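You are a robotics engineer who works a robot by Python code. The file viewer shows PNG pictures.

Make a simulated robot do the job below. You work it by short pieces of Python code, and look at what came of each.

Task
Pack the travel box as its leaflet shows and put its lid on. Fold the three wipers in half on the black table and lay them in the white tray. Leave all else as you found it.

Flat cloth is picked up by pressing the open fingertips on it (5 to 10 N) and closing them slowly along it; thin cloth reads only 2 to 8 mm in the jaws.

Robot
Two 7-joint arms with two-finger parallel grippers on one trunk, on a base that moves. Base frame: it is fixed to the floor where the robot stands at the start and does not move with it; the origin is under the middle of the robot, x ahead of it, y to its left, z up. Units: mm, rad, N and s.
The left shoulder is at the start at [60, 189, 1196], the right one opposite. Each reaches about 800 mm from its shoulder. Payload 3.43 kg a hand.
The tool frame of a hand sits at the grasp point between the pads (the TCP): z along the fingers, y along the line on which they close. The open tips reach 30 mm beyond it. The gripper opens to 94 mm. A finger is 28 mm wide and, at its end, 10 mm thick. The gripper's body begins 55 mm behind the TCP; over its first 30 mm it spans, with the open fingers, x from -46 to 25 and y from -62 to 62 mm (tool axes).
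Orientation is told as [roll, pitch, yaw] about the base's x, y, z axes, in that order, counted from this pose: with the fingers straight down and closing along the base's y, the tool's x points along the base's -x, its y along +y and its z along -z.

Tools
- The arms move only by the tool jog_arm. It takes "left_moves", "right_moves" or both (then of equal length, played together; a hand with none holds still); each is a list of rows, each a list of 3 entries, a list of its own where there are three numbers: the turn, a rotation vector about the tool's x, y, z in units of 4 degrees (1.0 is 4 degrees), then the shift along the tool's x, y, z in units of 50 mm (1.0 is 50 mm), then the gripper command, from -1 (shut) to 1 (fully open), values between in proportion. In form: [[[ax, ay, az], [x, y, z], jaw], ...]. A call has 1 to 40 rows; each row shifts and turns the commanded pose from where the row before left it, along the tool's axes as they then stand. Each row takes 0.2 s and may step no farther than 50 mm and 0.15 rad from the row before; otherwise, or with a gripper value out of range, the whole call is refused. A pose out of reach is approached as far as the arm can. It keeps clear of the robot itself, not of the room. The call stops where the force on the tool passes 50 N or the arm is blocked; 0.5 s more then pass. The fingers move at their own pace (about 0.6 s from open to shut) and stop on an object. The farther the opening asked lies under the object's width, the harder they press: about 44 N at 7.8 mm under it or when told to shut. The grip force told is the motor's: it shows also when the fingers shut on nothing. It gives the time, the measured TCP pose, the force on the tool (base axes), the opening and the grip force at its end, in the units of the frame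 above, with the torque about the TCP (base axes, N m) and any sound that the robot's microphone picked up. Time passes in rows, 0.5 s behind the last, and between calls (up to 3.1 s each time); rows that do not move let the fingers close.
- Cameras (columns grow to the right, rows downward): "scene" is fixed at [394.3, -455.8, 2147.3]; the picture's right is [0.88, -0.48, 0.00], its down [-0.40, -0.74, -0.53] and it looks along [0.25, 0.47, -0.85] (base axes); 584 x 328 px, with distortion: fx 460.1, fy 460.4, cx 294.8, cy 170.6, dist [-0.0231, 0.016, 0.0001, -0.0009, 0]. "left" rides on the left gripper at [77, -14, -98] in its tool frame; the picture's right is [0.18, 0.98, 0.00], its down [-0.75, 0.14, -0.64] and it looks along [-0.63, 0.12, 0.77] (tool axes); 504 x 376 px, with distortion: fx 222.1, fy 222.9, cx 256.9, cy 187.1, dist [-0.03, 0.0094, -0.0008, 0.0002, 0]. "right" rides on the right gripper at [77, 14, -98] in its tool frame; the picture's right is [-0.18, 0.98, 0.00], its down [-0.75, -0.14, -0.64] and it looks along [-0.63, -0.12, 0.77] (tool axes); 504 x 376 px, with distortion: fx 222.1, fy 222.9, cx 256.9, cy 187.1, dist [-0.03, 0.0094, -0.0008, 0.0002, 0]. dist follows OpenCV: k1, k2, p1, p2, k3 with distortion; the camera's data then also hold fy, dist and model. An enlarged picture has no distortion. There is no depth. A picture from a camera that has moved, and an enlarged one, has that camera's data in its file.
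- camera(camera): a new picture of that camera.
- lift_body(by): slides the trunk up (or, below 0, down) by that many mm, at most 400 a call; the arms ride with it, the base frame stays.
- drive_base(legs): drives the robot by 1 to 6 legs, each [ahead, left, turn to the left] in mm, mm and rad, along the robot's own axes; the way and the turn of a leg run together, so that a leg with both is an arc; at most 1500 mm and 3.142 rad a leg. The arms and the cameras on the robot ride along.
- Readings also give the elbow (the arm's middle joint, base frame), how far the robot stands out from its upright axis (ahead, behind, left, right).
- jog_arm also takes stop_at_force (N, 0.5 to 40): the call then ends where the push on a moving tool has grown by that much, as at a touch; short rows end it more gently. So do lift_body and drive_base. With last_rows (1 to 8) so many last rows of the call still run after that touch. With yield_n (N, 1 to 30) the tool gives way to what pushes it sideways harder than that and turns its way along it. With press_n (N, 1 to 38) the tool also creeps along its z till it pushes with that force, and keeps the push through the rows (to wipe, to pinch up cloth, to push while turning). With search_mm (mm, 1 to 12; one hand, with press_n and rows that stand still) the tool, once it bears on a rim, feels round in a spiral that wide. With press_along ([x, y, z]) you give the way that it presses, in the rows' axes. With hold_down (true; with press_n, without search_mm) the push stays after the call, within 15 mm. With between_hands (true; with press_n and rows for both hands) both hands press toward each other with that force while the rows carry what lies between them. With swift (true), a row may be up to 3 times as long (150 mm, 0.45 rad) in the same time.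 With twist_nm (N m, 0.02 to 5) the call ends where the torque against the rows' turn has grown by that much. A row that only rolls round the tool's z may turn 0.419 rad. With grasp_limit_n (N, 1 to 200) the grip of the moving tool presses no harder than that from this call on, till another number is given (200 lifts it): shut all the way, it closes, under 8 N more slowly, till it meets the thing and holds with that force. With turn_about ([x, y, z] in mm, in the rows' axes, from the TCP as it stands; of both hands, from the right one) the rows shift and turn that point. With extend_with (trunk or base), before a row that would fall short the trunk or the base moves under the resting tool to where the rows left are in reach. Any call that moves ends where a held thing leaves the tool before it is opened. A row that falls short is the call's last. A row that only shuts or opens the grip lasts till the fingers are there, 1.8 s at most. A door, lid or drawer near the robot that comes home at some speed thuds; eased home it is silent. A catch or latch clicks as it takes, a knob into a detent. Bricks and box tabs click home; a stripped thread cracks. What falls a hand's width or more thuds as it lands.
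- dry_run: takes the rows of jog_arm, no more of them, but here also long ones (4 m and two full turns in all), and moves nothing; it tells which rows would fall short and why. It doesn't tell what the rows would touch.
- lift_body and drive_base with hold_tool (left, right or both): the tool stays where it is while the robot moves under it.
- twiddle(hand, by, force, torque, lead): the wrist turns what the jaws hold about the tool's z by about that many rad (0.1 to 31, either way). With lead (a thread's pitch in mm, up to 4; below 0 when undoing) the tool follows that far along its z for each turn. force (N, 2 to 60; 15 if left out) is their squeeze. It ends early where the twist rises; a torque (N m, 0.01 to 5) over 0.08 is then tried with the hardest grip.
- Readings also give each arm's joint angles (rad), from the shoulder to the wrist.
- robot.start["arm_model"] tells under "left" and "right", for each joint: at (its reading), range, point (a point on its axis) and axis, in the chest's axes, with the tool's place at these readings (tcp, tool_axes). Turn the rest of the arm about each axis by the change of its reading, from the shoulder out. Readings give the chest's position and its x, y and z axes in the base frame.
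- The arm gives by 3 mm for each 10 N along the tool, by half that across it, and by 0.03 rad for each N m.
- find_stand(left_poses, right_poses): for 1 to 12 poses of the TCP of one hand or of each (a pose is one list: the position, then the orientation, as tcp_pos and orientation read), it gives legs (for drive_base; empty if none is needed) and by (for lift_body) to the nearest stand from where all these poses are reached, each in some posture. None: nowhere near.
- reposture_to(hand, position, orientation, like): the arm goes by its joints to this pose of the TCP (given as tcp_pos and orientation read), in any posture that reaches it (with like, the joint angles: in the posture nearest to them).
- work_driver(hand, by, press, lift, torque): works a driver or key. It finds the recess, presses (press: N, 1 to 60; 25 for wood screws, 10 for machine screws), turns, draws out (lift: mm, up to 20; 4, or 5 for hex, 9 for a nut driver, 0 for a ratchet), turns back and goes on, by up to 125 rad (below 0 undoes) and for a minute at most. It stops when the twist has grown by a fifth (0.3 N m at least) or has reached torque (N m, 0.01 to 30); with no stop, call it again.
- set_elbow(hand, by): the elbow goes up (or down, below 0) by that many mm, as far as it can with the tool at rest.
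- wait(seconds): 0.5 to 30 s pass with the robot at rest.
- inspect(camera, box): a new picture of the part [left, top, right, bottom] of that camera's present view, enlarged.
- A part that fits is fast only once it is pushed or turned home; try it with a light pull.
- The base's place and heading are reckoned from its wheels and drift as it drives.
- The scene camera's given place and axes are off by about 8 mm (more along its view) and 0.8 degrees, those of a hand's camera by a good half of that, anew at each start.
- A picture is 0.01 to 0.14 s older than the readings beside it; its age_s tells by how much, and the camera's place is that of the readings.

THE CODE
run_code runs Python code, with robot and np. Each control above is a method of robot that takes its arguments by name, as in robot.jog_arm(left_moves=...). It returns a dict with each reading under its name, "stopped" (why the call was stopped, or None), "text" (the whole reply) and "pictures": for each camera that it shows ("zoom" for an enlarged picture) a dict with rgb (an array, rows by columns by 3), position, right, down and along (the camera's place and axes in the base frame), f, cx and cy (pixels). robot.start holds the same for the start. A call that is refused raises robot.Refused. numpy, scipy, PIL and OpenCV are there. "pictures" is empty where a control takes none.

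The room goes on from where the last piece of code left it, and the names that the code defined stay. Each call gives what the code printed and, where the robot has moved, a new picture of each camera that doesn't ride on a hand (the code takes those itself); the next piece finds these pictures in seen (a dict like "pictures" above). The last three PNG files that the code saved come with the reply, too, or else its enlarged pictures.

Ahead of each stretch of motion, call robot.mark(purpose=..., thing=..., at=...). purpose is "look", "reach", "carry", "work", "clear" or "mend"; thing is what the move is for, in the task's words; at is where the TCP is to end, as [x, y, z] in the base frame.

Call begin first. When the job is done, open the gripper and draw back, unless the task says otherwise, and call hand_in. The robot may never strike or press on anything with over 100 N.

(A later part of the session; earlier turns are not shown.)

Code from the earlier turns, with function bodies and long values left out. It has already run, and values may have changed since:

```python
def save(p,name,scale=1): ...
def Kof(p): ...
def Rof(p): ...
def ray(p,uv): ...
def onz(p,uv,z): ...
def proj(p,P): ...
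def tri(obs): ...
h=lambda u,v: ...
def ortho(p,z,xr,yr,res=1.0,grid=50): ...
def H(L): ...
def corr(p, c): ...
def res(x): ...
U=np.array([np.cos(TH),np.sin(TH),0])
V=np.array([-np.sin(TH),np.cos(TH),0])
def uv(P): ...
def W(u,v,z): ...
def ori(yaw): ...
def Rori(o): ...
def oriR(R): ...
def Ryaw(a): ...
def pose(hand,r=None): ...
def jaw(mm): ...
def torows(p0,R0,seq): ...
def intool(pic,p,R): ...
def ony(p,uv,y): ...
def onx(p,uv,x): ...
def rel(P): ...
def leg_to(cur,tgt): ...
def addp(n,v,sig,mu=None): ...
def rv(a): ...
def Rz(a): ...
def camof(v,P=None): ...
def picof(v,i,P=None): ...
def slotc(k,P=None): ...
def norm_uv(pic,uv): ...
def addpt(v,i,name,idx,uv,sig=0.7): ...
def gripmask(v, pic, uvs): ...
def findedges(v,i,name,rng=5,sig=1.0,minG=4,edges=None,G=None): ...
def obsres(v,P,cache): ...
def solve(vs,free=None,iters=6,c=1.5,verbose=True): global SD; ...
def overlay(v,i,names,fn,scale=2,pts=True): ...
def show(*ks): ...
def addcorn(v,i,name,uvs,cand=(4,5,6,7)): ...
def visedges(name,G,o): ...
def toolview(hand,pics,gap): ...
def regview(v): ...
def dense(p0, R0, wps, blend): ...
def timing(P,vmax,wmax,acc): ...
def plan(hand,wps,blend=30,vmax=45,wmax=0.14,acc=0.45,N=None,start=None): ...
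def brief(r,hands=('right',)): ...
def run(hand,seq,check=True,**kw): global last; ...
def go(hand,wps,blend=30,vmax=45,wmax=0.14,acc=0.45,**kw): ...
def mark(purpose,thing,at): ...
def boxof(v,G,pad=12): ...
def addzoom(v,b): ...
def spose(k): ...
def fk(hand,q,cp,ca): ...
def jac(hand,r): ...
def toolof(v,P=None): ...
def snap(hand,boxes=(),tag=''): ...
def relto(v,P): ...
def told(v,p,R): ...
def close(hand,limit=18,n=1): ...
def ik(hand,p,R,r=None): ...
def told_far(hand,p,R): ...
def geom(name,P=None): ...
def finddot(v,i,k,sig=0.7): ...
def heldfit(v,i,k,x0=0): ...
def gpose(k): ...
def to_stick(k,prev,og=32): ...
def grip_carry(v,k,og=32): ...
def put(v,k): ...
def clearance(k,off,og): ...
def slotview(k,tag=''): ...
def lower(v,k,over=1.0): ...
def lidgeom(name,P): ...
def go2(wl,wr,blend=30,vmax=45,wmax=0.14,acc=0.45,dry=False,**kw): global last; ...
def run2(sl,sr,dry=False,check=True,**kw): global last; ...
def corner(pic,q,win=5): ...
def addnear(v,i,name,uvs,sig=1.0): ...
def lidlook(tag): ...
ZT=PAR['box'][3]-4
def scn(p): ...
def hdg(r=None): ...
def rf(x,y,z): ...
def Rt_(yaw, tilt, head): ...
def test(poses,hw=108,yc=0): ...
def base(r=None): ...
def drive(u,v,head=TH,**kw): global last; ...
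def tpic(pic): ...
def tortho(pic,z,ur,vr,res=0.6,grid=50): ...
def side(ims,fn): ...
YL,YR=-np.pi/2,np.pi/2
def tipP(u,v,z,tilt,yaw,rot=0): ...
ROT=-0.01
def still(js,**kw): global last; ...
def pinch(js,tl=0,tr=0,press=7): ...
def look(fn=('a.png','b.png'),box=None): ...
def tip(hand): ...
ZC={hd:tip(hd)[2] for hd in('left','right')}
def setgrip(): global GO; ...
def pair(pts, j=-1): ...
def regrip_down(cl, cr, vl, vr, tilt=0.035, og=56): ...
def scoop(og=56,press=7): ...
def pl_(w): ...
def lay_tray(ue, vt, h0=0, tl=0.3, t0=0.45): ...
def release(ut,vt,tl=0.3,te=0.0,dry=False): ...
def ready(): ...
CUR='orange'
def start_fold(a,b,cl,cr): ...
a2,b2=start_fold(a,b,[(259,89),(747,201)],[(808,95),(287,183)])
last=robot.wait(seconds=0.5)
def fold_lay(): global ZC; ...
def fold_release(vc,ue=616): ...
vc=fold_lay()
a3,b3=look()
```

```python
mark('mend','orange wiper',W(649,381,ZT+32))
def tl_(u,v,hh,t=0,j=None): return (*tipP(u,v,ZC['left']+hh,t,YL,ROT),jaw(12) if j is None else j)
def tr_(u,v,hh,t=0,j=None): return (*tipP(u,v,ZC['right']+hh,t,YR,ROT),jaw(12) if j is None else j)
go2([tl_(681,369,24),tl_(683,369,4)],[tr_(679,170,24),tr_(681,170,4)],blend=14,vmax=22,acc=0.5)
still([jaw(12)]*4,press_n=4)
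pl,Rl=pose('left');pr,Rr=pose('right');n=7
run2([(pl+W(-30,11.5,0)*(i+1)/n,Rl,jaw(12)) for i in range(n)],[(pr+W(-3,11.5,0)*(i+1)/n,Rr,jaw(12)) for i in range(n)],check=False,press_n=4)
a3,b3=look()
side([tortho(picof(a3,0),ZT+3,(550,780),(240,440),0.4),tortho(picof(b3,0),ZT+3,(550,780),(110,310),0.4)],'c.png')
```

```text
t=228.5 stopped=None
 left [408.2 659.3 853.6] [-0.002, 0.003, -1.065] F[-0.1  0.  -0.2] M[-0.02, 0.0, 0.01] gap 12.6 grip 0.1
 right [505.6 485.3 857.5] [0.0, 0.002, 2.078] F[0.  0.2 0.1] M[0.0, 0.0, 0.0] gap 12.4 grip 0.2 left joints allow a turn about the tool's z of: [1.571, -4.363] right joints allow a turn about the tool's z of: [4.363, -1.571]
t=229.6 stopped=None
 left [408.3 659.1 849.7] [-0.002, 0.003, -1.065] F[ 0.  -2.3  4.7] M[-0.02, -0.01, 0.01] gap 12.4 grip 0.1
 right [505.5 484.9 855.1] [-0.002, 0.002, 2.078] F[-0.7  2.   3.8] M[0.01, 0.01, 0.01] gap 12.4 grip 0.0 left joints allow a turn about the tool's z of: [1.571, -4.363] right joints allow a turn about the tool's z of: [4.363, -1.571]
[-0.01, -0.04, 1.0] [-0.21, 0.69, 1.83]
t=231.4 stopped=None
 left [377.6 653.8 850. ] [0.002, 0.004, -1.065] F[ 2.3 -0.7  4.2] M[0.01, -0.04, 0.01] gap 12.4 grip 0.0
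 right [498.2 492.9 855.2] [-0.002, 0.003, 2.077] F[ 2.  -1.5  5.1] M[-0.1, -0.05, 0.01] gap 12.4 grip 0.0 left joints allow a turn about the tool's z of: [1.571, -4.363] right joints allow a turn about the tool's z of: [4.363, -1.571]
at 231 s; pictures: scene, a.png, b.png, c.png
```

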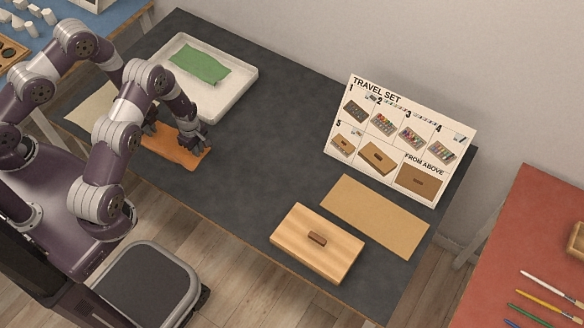

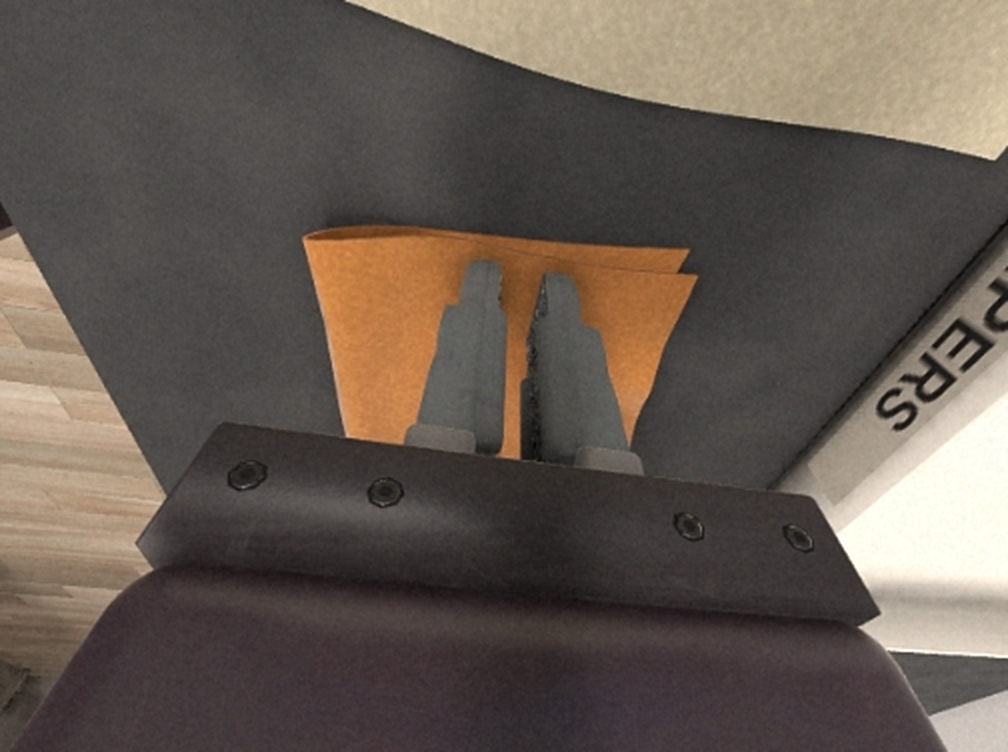

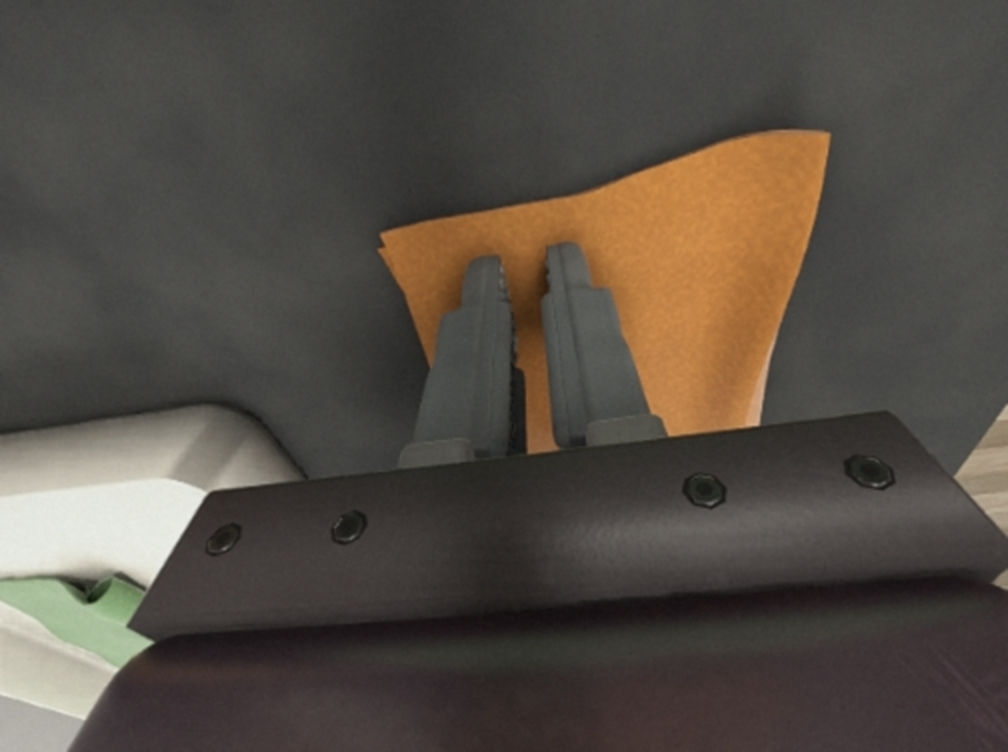

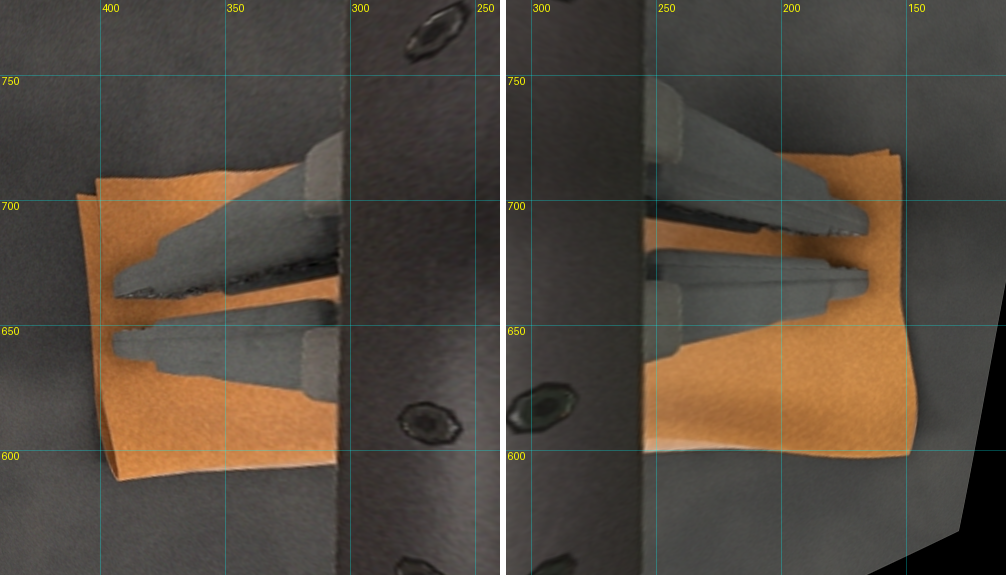

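```python
pl,Rl=pose('left');pr,Rr=pose('right');n=2
run2([(pl+W(-6,5,0)*(i+1)/n,Rl,jaw(12)) for i in range(n)],[(pr+W(0.5,5,0)*(i+1)/n,Rr,jaw(12)) for i in range(n)],check=False,press_n=4)
tL,tR=uv(tip('left')),uv(tip('right'));mark('reach','orange wiper',W(607,378,ZT+55))
go2([tl_(tL[0],tL[1],30),tl_(608,378,28,0.035,jaw(56))],[tr_(tR[0],tR[1],30),tr_(617,172,28,0.035,jaw(56))],blend=16,vmax=24,acc=0.5)
a3,b3=look()
side([tortho(picof(a3,0),ZT+3,(550,780),(240,440),0.4),tortho(picof(b3,0),ZT+3,(550,780),(110,310),0.4)],'c.png')
print('tips',uv(tip('left')),uv(tip('right')),uv(toolof(a3)[0]-a3['p_read']),uv(toolof(b3)[0]-b3['p_read']))
```

```text
t=232.2 stopped=None
 left [370.4 655.8 849.9] [0.002, 0.002, -1.065] F[ 2.6 -0.4  4.6] M[0.0, -0.06, 0.02] gap 12.4 grip 0.1
 right [495.5 497.  855.4] [0.0, 0.003, 2.078] F[ 0.7 -1.4  3.5] M[-0.08, -0.01, -0.01] gap 12.4 grip 0.1 left joints allow a turn about the tool's z of: [1.745, -4.363] right joints allow a turn about the tool's z of: [4.363, -1.745]
t=234.2 stopped=None
 left [338.5 629.5 875.7] [0.026, -0.005, -1.059] F[0.1 0.1 0. ] M[-0.02, 0.02, 0.01] gap 56.5 grip 0.0
 right [449.3 456.5 880.5] [-0.037, -0.009, 2.087] F[0.1 0.3 0.1] M[-0.01, 0.01, 0.0] gap 56.3 grip 0.1 left joints allow a turn about the tool's z of: [2.793, -4.189] right joints allow a turn about the tool's z of: [4.189, -1.92]
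tips [607.4 377.9 845.7] [617.9 173.1 850.5] [ 1.6 -0.1  1.3] [ 2.1  0.1 -2.3]
at 234 s; pictures: scene, a.png, b.png, c.png
```

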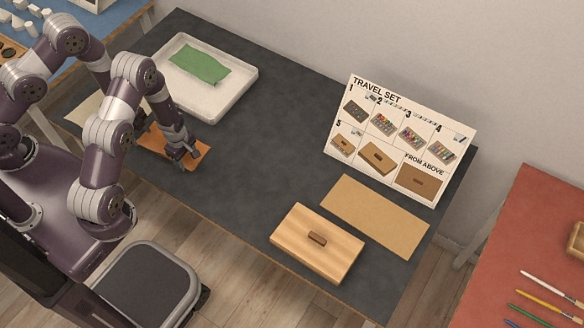

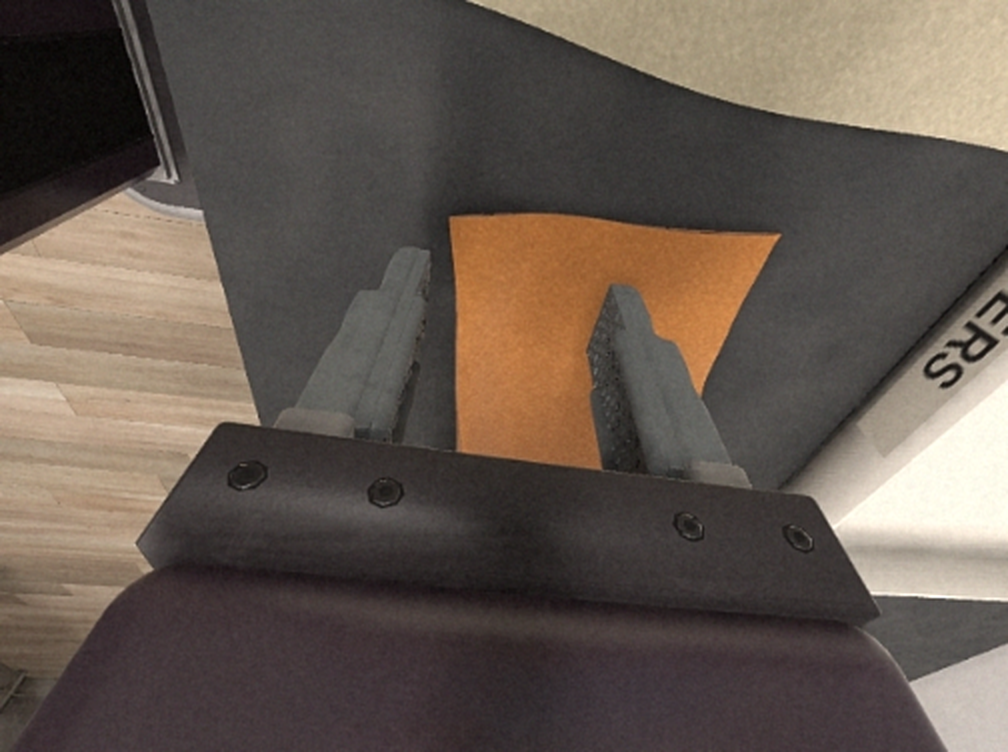

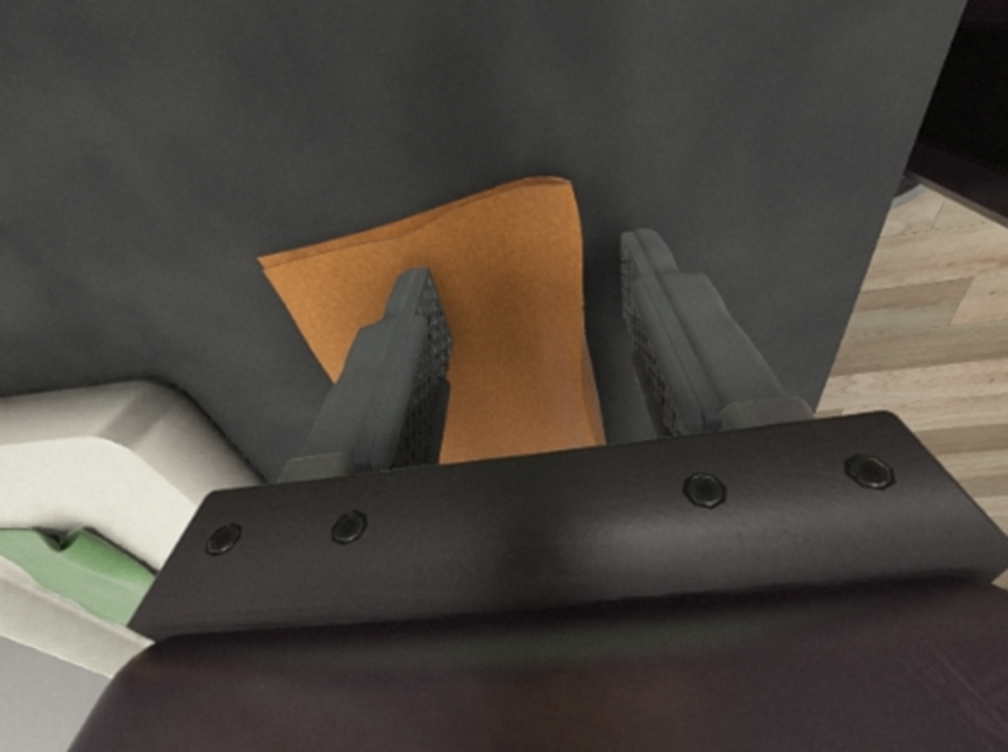

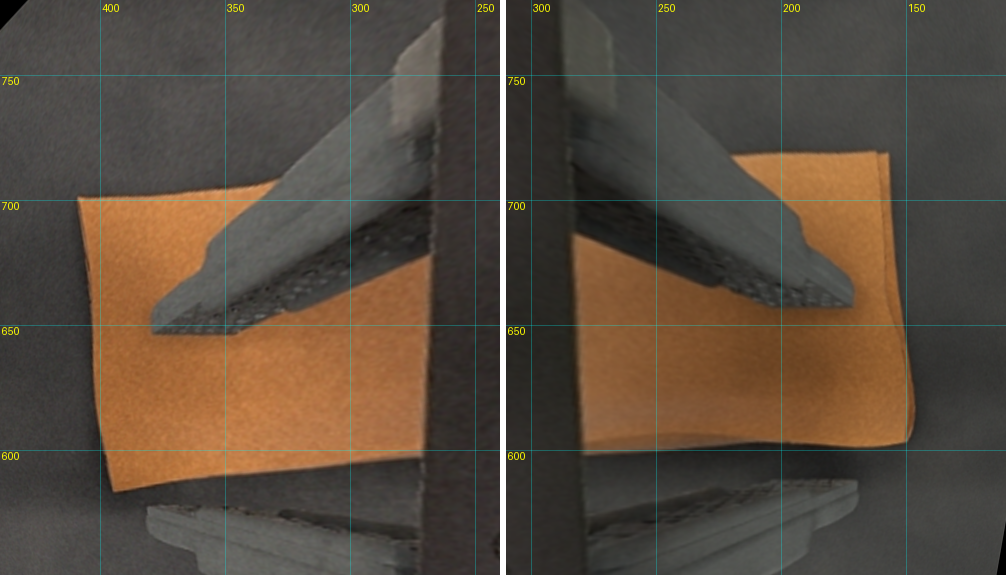

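```python
mark('reach','orange wiper',W(606,378,ZT+32))
off=regrip_down(586-1.6,602-2.1,378,172)
mark('work','orange wiper',pose('left')[0]+U*26)
scoop()
a3,b3=look(box=(190,70,400,200))
save(robot.inspect(camera='scene',box=[115,100,235,190])['pictures']['zoom'],'c.png',2)
```

```text
t=235.5 stopped=None
 left [336.4 628.2 852.3] [0.028, -0.009, -1.06] F[-0.1  0.1  0. ] M[-0.01, -0.01, 0.01] gap 56.5 grip 0.0
 right [452.6 456.6 858.1] [-0.031, 0.004, 2.077] F[0.  0.3 0. ] M[-0.02, 0.0, 0.0] gap 56.3 grip 0.0 left joints allow a turn about the tool's z of: [4.538, -4.363] right joints allow a turn about the tool's z of: [4.189, -2.269]
t=236.2 stopped=None
 left [336.6 627.9 852.5] [0.026, -0.009, -1.059] F[-0.1  0.  -0.1] M[-0.01, -0.01, 0.01] gap 56.5 grip 0.1
 right [452.5 457.  856.1] [-0.031, 0.004, 2.079] F[ 0.2  0.3 -0.2] M[-0.01, 0.02, 0.0] gap 56.3 grip 0.2 left hand out of reach, approached as far as the arm can: row 1 (row 1: the arm can't take that pose from this posture; short by 0.0 mm and 0.0 rad) left joints allow a turn about the tool's z of: [4.538, -4.189] right joints allow a turn about the tool's z of: [4.189, -2.269]
None None
left force centre ahead by 2.6 tip height 3.8
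right force centre ahead by -22.1 tip height 2.2
t=236.8 stopped=None
 left [336.5 627.8 852.5] [0.028, -0.009, -1.059] F[-0.1  0.1  0. ] M[-0.02, 0.0, 0.01] gap 56.5 grip 0.0
 right [454.5 457.9 854.5] [-0.033, 0.004, 2.077] F[-0.4 -0.2  1. ] M[-0.03, -0.04, 0.0] gap 56.3 grip 0.1 left hand out of reach, approached as far as the arm can: row 1 (row 1: the arm can't take that pose from this posture; short by 2.0 mm and 0.0 rad) left joints allow a turn about the tool's z of: [4.538, -4.189] right joints allow a turn about the tool's z of: [4.189, -2.269]
at 237 s; pictures: scene, a.png, b.png, c.png
```

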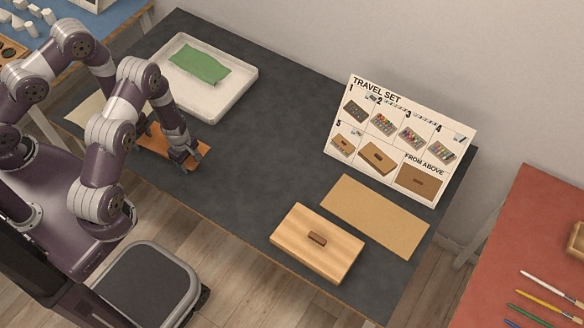

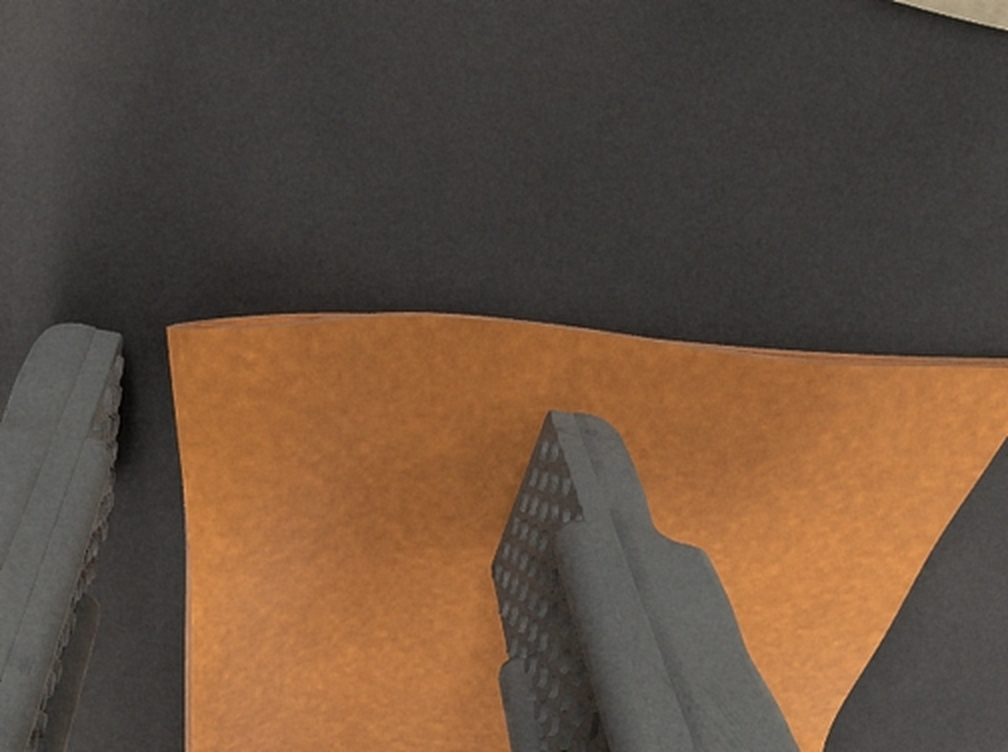

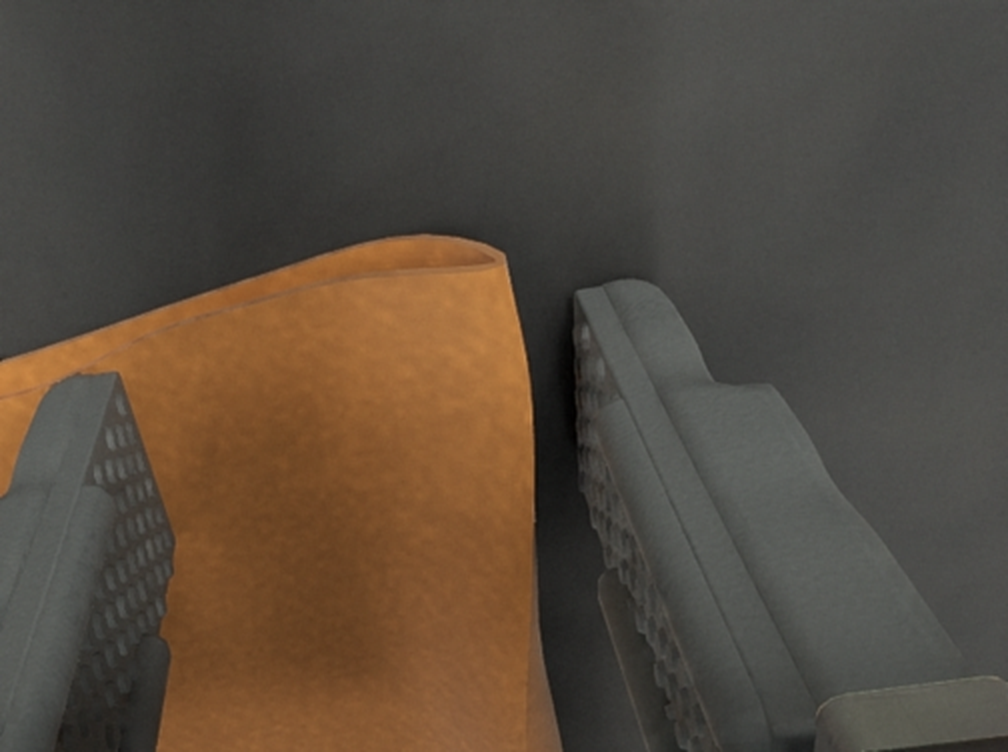

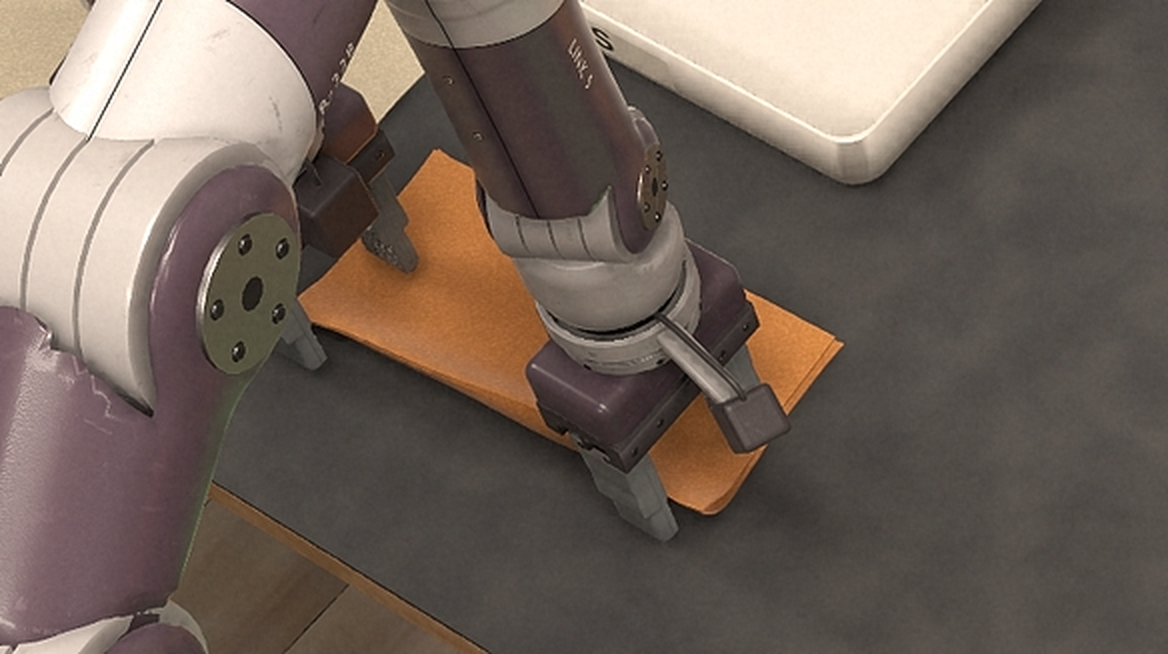

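```python
print(last['text'])
rows=[[[0,0,0],[0,0,0.1],jaw(56)],[[0,0,0],[0,0.5,0],jaw(56)]]
print(robot.dry_run(left_moves=rows)['text'])
```

```text
time_s: 236.8
left_tcp_pos: [336.5, 627.8, 852.5]
left_orientation: [0.028, -0.009, -1.059]
left_contact_force: [-0.1, 0.1, 0.0]
left_moment: [-0.02, 0.0, 0.01]
left_finger_gap: 56.5
left_gripper_force: 0.0
left_joint angles: [-0.257, 1.004, 0.056, 2.075, -0.035, -0.024, -1.281]
left_elbow: [294.1, 617.0, 1329.1]
left hand out of reach, approached as far as the arm can: row 1 (row 1: the arm can't take that pose from this posture; short by 2.0 mm and 0.0 rad)
right_tcp_pos: [454.5, 457.9, 854.5]
right_orientation: [-0.033, 0.004, 2.077]
right_contact_force: [-0.4, -0.2, 1.0]
right_moment: [-0.03, -0.04, 0.0]
right_finger_gap: 56.3
right_gripper_force: 0.1
right_joint angles: [-0.258, 0.941, 0.185, 1.93, -0.237, 0.054, -1.068]
right_elbow: [404.8, 414.0, 1326.9]
left joints allow a turn about the tool's z of: [4.538, -4.189]
right joints allow a turn about the tool's z of: [4.189, -2.269]
trunk travel left (down, up): [-768.0, 222.0]
robot x, y, heading: [53.7, 347.7, 0.517]
stands out: [450.0, 260.0, 270.0, 270.0]
chest position: [56.4, 350.6, 1195.8]
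chest axes: [[0.871, 0.4912, -0.0019], [-0.4912, 0.871, 0.0], [0.0016, 0.0009, 1.0]]
left hand would fall short: row 2 (row 2: the arm can't take that pose from this posture; short by 17.0 mm and 0.0 rad; another posture of the arm reaches the last pose; with extend_with the robot looks for a place from which the rows are in reach)
at 237 s; pictures: scene
```

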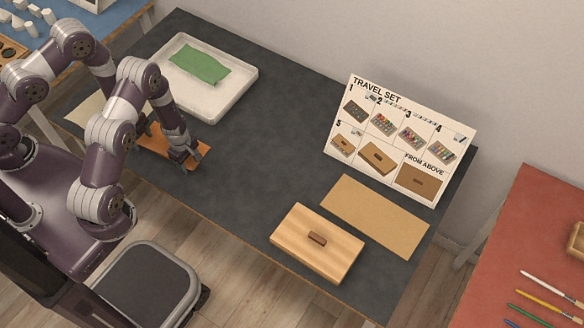

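```python
mark('mend','orange wiper',last['left_tcp_pos'])
last=robot.lift_body(by=-70,hold_tool='both');brief(last,('left','right'));print(last['left_joint angles'],last['right_joint angles'],last['chest position'])
print(uv(tip('left')),uv(tip('right')))
rows=[[[0,0,0],[0,0,0.1],jaw(56)],[[0,0,0],[0,0.5,0],jaw(56)]];rows2=[[[0,0,0],[0,0,0.1],jaw(56)],[[0,0,0],[0,-0.5,0],jaw(56)]]
print(robot.dry_run(left_moves=rows,right_moves=rows2)['text'])
a3,b3=look(box=(170,50,420,215))
```

```text
t=237.2 stopped=None
 left [336.5 627.8 852.5] [0.026, -0.009, -1.059] F[ 0.   0.1 -0.2] M[-0.01, 0.0, 0.01] gap 56.5 grip 0.1
 right [454.6 457.9 854.4] [-0.033, 0.004, 2.077] F[-0.3 -0.3  1.3] M[-0.01, -0.02, -0.01] gap 56.3 grip 0.1 left hand out of reach, approached as far as the arm can: row 1
[-0.257, 1.004, 0.056, 2.075, -0.035, -0.024, -1.281] [-0.258, 0.941, 0.185, 1.93, -0.239, 0.054, -1.066] [56.4, 350.6, 1195.8]
[604.8 377.3 822.5] [623.  171.3 824.4]
every row is in reach
at 237 s; pictures: scene, a.png, b.png
```

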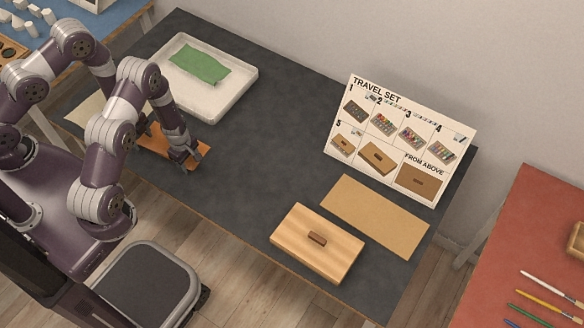

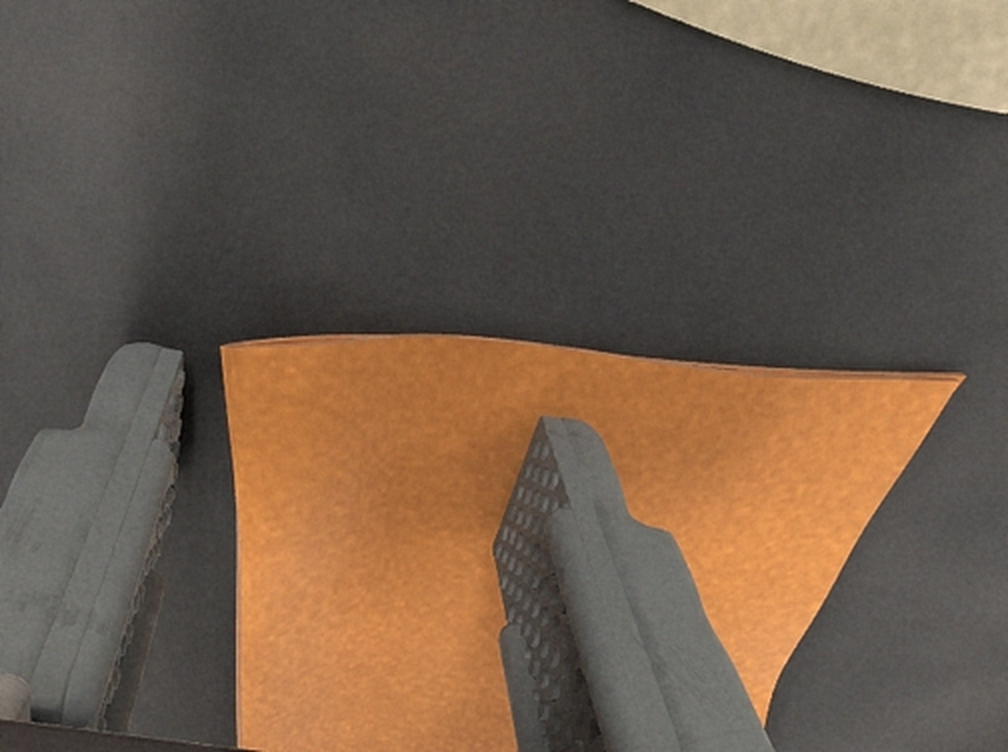

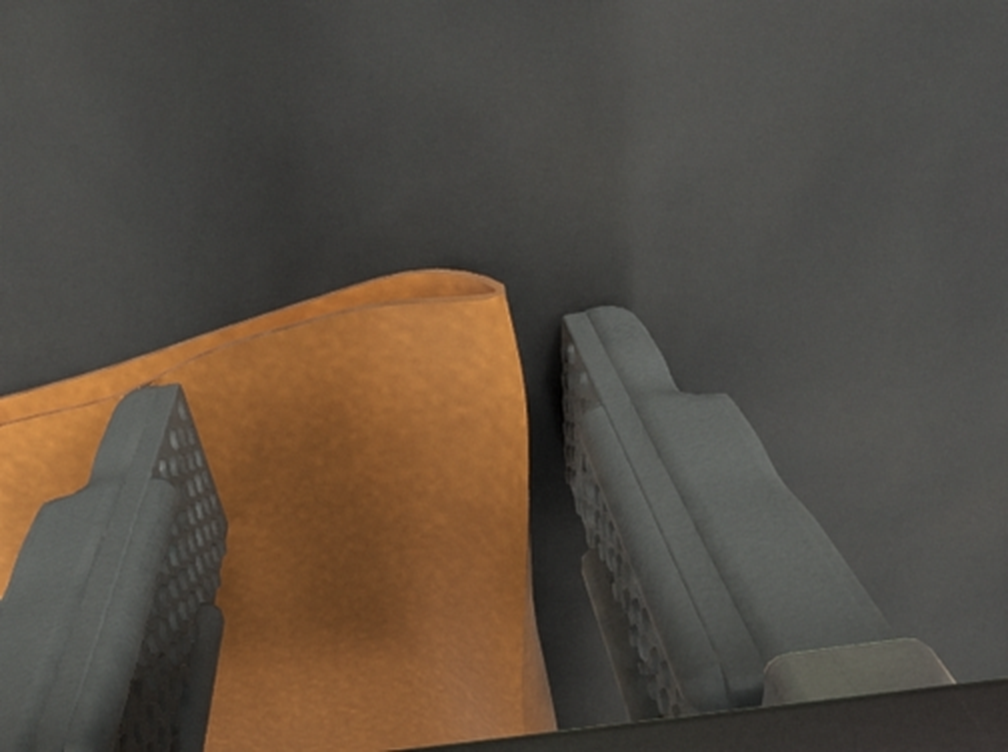

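```python
mark('mend','orange wiper',last['left_tcp_pos'])
go2([tl_(605.4,378,78,0.035,jaw(56))],[tr_(620.9,174,78,0.035,jaw(56))],vmax=30,acc=0.5)
print(last['left_joint angles'],last['right_joint angles'],uv(tip('left')),uv(tip('right')))
dz=min(tip('left')[2]-ZC['left'],tip('right')[2]-ZC['right'])-7;print(dz)
last=robot.lift_body(by=-float(dz));brief(last,('left','right'));print(last['left_joint angles'],last['right_joint angles'],last['chest position'],uv(tip('left')),uv(tip('right')))
a3,b3=look(box=(170,50,420,215))
```

```text
t=238.7 stopped=None
 left [336.5 628.8 926.4] [0.035, -0.004, -1.059] F[-0.1  0.   0. ] M[-0.01, 0.0, 0.01] gap 56.5 grip 0.2
 right [450.3 459.1 930.7] [-0.033, 0.004, 2.079] F[ 0.   0.2 -0.3] M[0.0, 0.0, 0.0] gap 56.3 grip 0.1 left joints allow a turn about the tool's z of: [1.745, -4.189] right joints allow a turn about the tool's z of: [4.189, -1.745]
[-0.26, 0.78, 0.017, 2.194, -0.056, 0.112, -1.257] [-0.269, 0.742, 0.101, 2.079, -0.07, 0.19, -1.229] [605.5 378.3 896.4] [619.9 174.5 900.7]
69.81651338668473
t=240.0 stopped=None
 left [336.  628.8 856.9] [0.035, -0.004, -1.059] F[0.  0.1 0. ] M[-0.02, 0.01, 0.0] gap 56.5 grip 0.0
 right [450.6 459.3 861.4] [-0.031, 0.004, 2.079] F[-0.1  0.   0. ] M[0.02, -0.02, 0.0] gap 56.3 grip 0.0
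[-0.26, 0.757, 0.061, 2.171, -0.058, 0.117, -1.255] [-0.269, 0.745, 0.093, 2.08, -0.068, 0.194, -1.229] [56.3, 350.4, 1125.7] [605.1 378.5 826.9] [620.2 174.5 831.4]
at 240 s; pictures: scene, a.png, b.png
```

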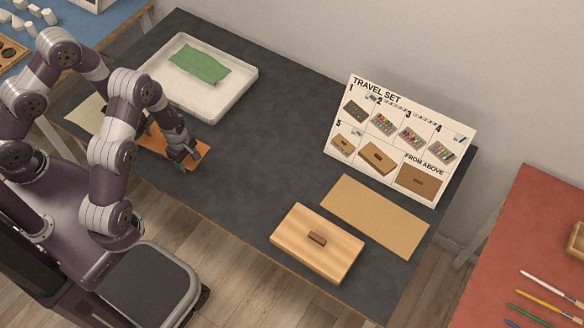

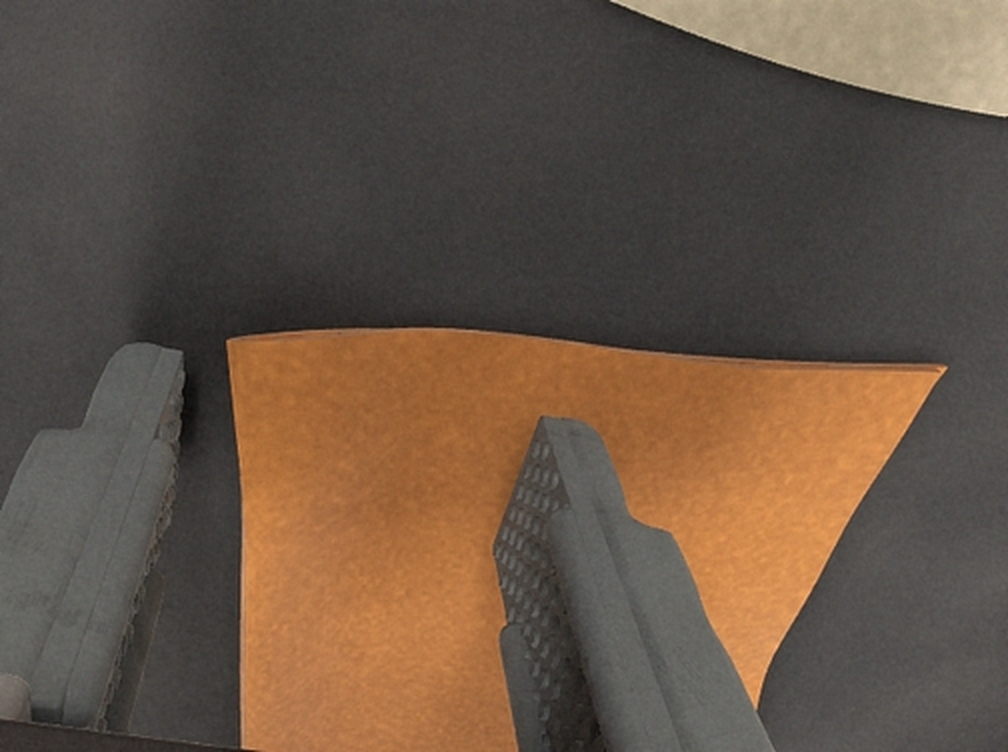

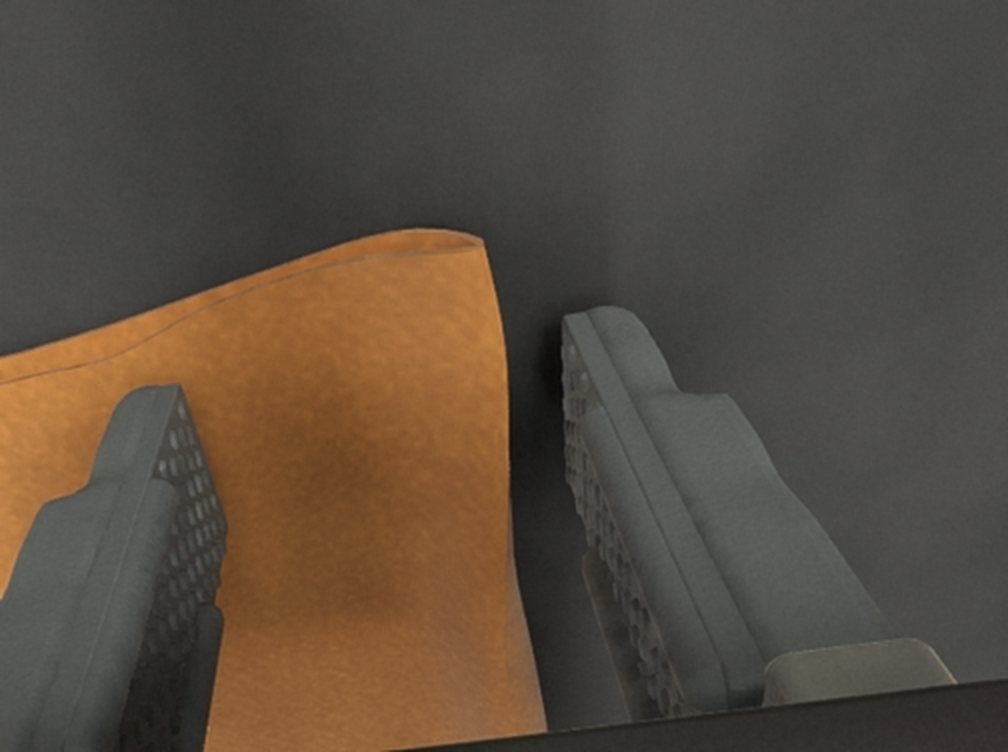

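```python
mark('work','orange wiper',pose('left')[0]+U*26-[0,0,8])
M0={hd:np.array(last[hd+'_moment']) for hd in('left','right')}
still([jaw(56)]*7,press_n=7)
for hd in('left','right'):
    F=np.array(last[hd+'_contact_force']);print(hd,-((np.array(last[hd+'_moment'])-M0[hd])@V+0.03*(F@U))/max(F[2],1)*1000,tip(hd)[2]-ZC[hd]);assert F[2]>4
scoop()
a3,b3=look(box=(190,70,400,200))
save(robot.inspect(camera='scene',box=[115,100,235,190])['pictures']['zoom'],'c.png',2)
```

```text
t=241.6 stopped=None
 left [336.3 629.6 849.2] [0.033, 0.0, -1.06] F[-0.8  0.6  7.7] M[0.06, 0.13, -0.02] gap 56.5 grip 0.5
 right [450.8 459.5 853.4] [-0.035, 0.003, 2.077] F[-0.9  0.3  7.8] M[0.02, -0.02, -0.04] gap 56.1 grip 0.1 left joints allow a turn about the tool's z of: [1.745, -4.189] right joints allow a turn about the tool's z of: [4.189, -1.745]
[-0.21, 0.37, 2.84] [-0.37, 0.39, 2.84]
left -6.817285446715414 0.5149985355537865
right 2.4303719989375727 -0.48155195846482
t=245.0 stopped=None
 left [358.2 641.1 849.5] [0.035, 0.005, -1.056] F[-2.9 -2.8  7.7] M[0.05, 0.06, 0.04] gap 4.0 grip 22.5
 right [472.3 471.  854.3] [-0.031, 0.005, 2.079] F[-5.2 -0.6  7.2] M[-0.03, 0.01, -0.01] gap 5.0 grip 26.8 left joints allow a turn about the tool's z of: [1.745, -4.363] right joints allow a turn about the tool's z of: [4.189, -1.745]
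at 245 s; pictures: scene, a.png, b.png, c.png
```

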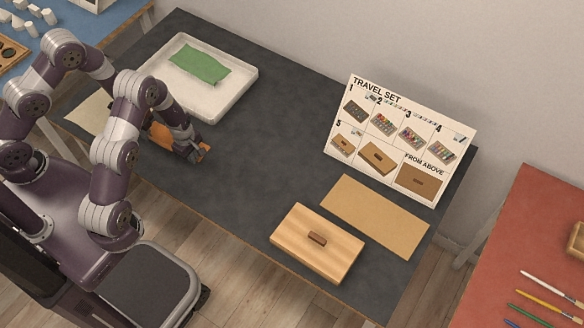

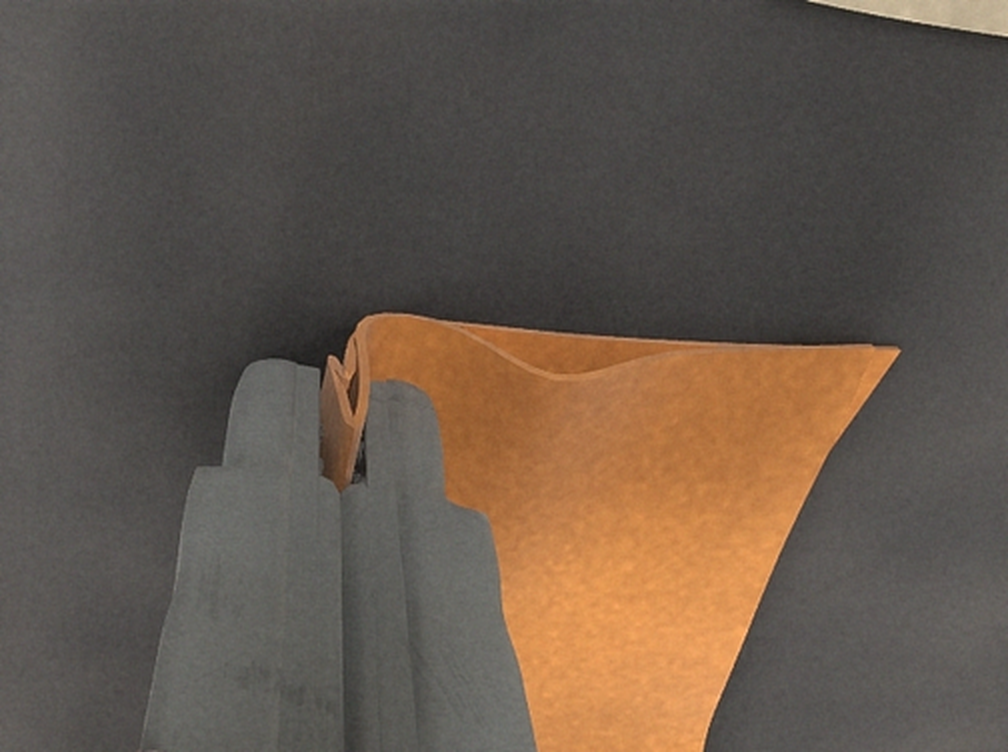

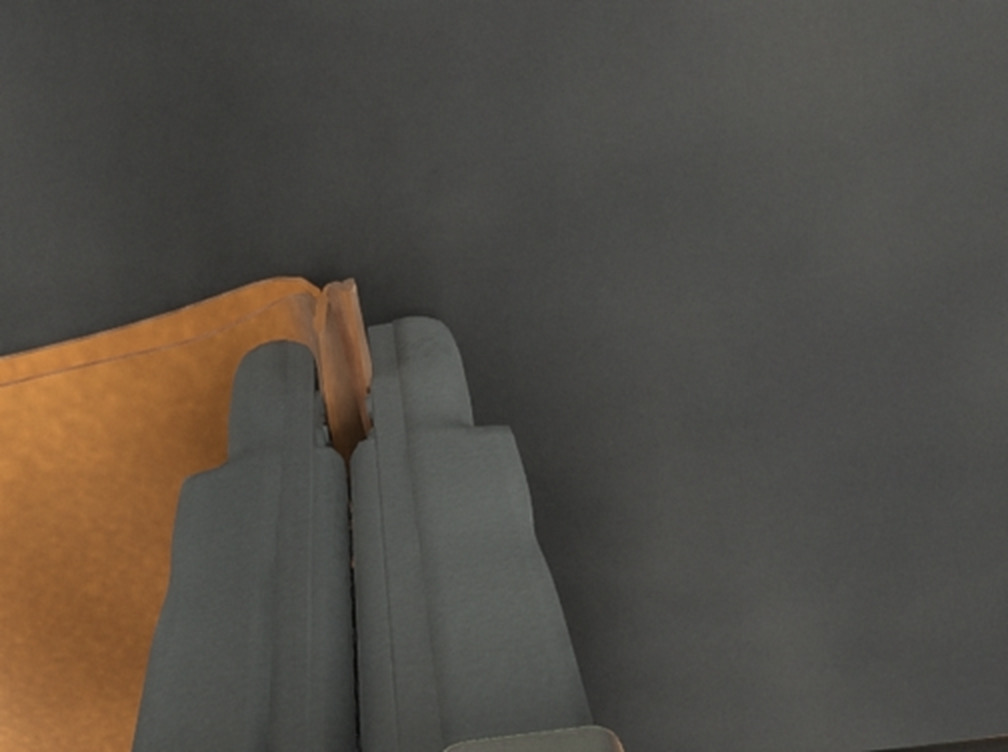

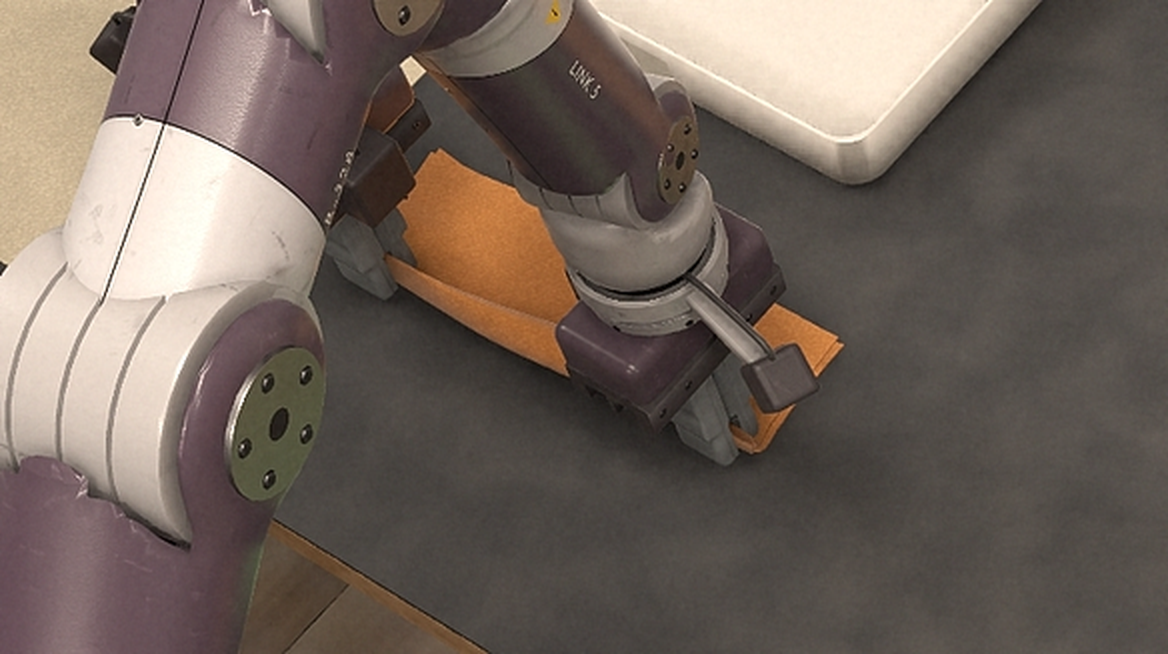

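```python
c=setgrip();print(c,GO);vc=c[1];hw=np.linalg.norm(GO['left'])-0.5
GO={'left':np.array([0.,hw]),'right':np.array([0.,-hw])}
mark('carry','orange wiper',W(932,345+103,ZT+42))
go2(*pair([(c[0]+10,vc,90,0.03),(c[0]+75,vc,170,0.15)]),blend=50,vmax=32,acc=0.4)
a3,b3=look()
zc=robot.inspect(camera='scene',box=[20,170,200,290])['pictures']['zoom'];save(zc,'c.png',2)
```

```text
[637.7 276.1 821.9] {'left': array([ -7.2, 102.3]), 'right': array([   7.2, -102.3])}
t=247.2 stopped=None
 left [ 427.3  681.  1016.6] [0.155, -0.003, -1.063] F[-0.1 -0.4 -0.3] M[-0.01, -0.01, 0.02] gap 4.0 grip 21.9
 right [ 529.6  503.7 1021.7] [-0.15, 0.0, 2.08] F[-0.1  0.7 -0.2] M[-0.03, 0.01, -0.01] gap 4.8 grip 26.7 left joints allow a turn about the tool's z of: [1.571, -4.189] right joints allow a turn about the tool's z of: [4.189, -1.571]
at 249 s; pictures: scene, a.png, b.png, c.png
```

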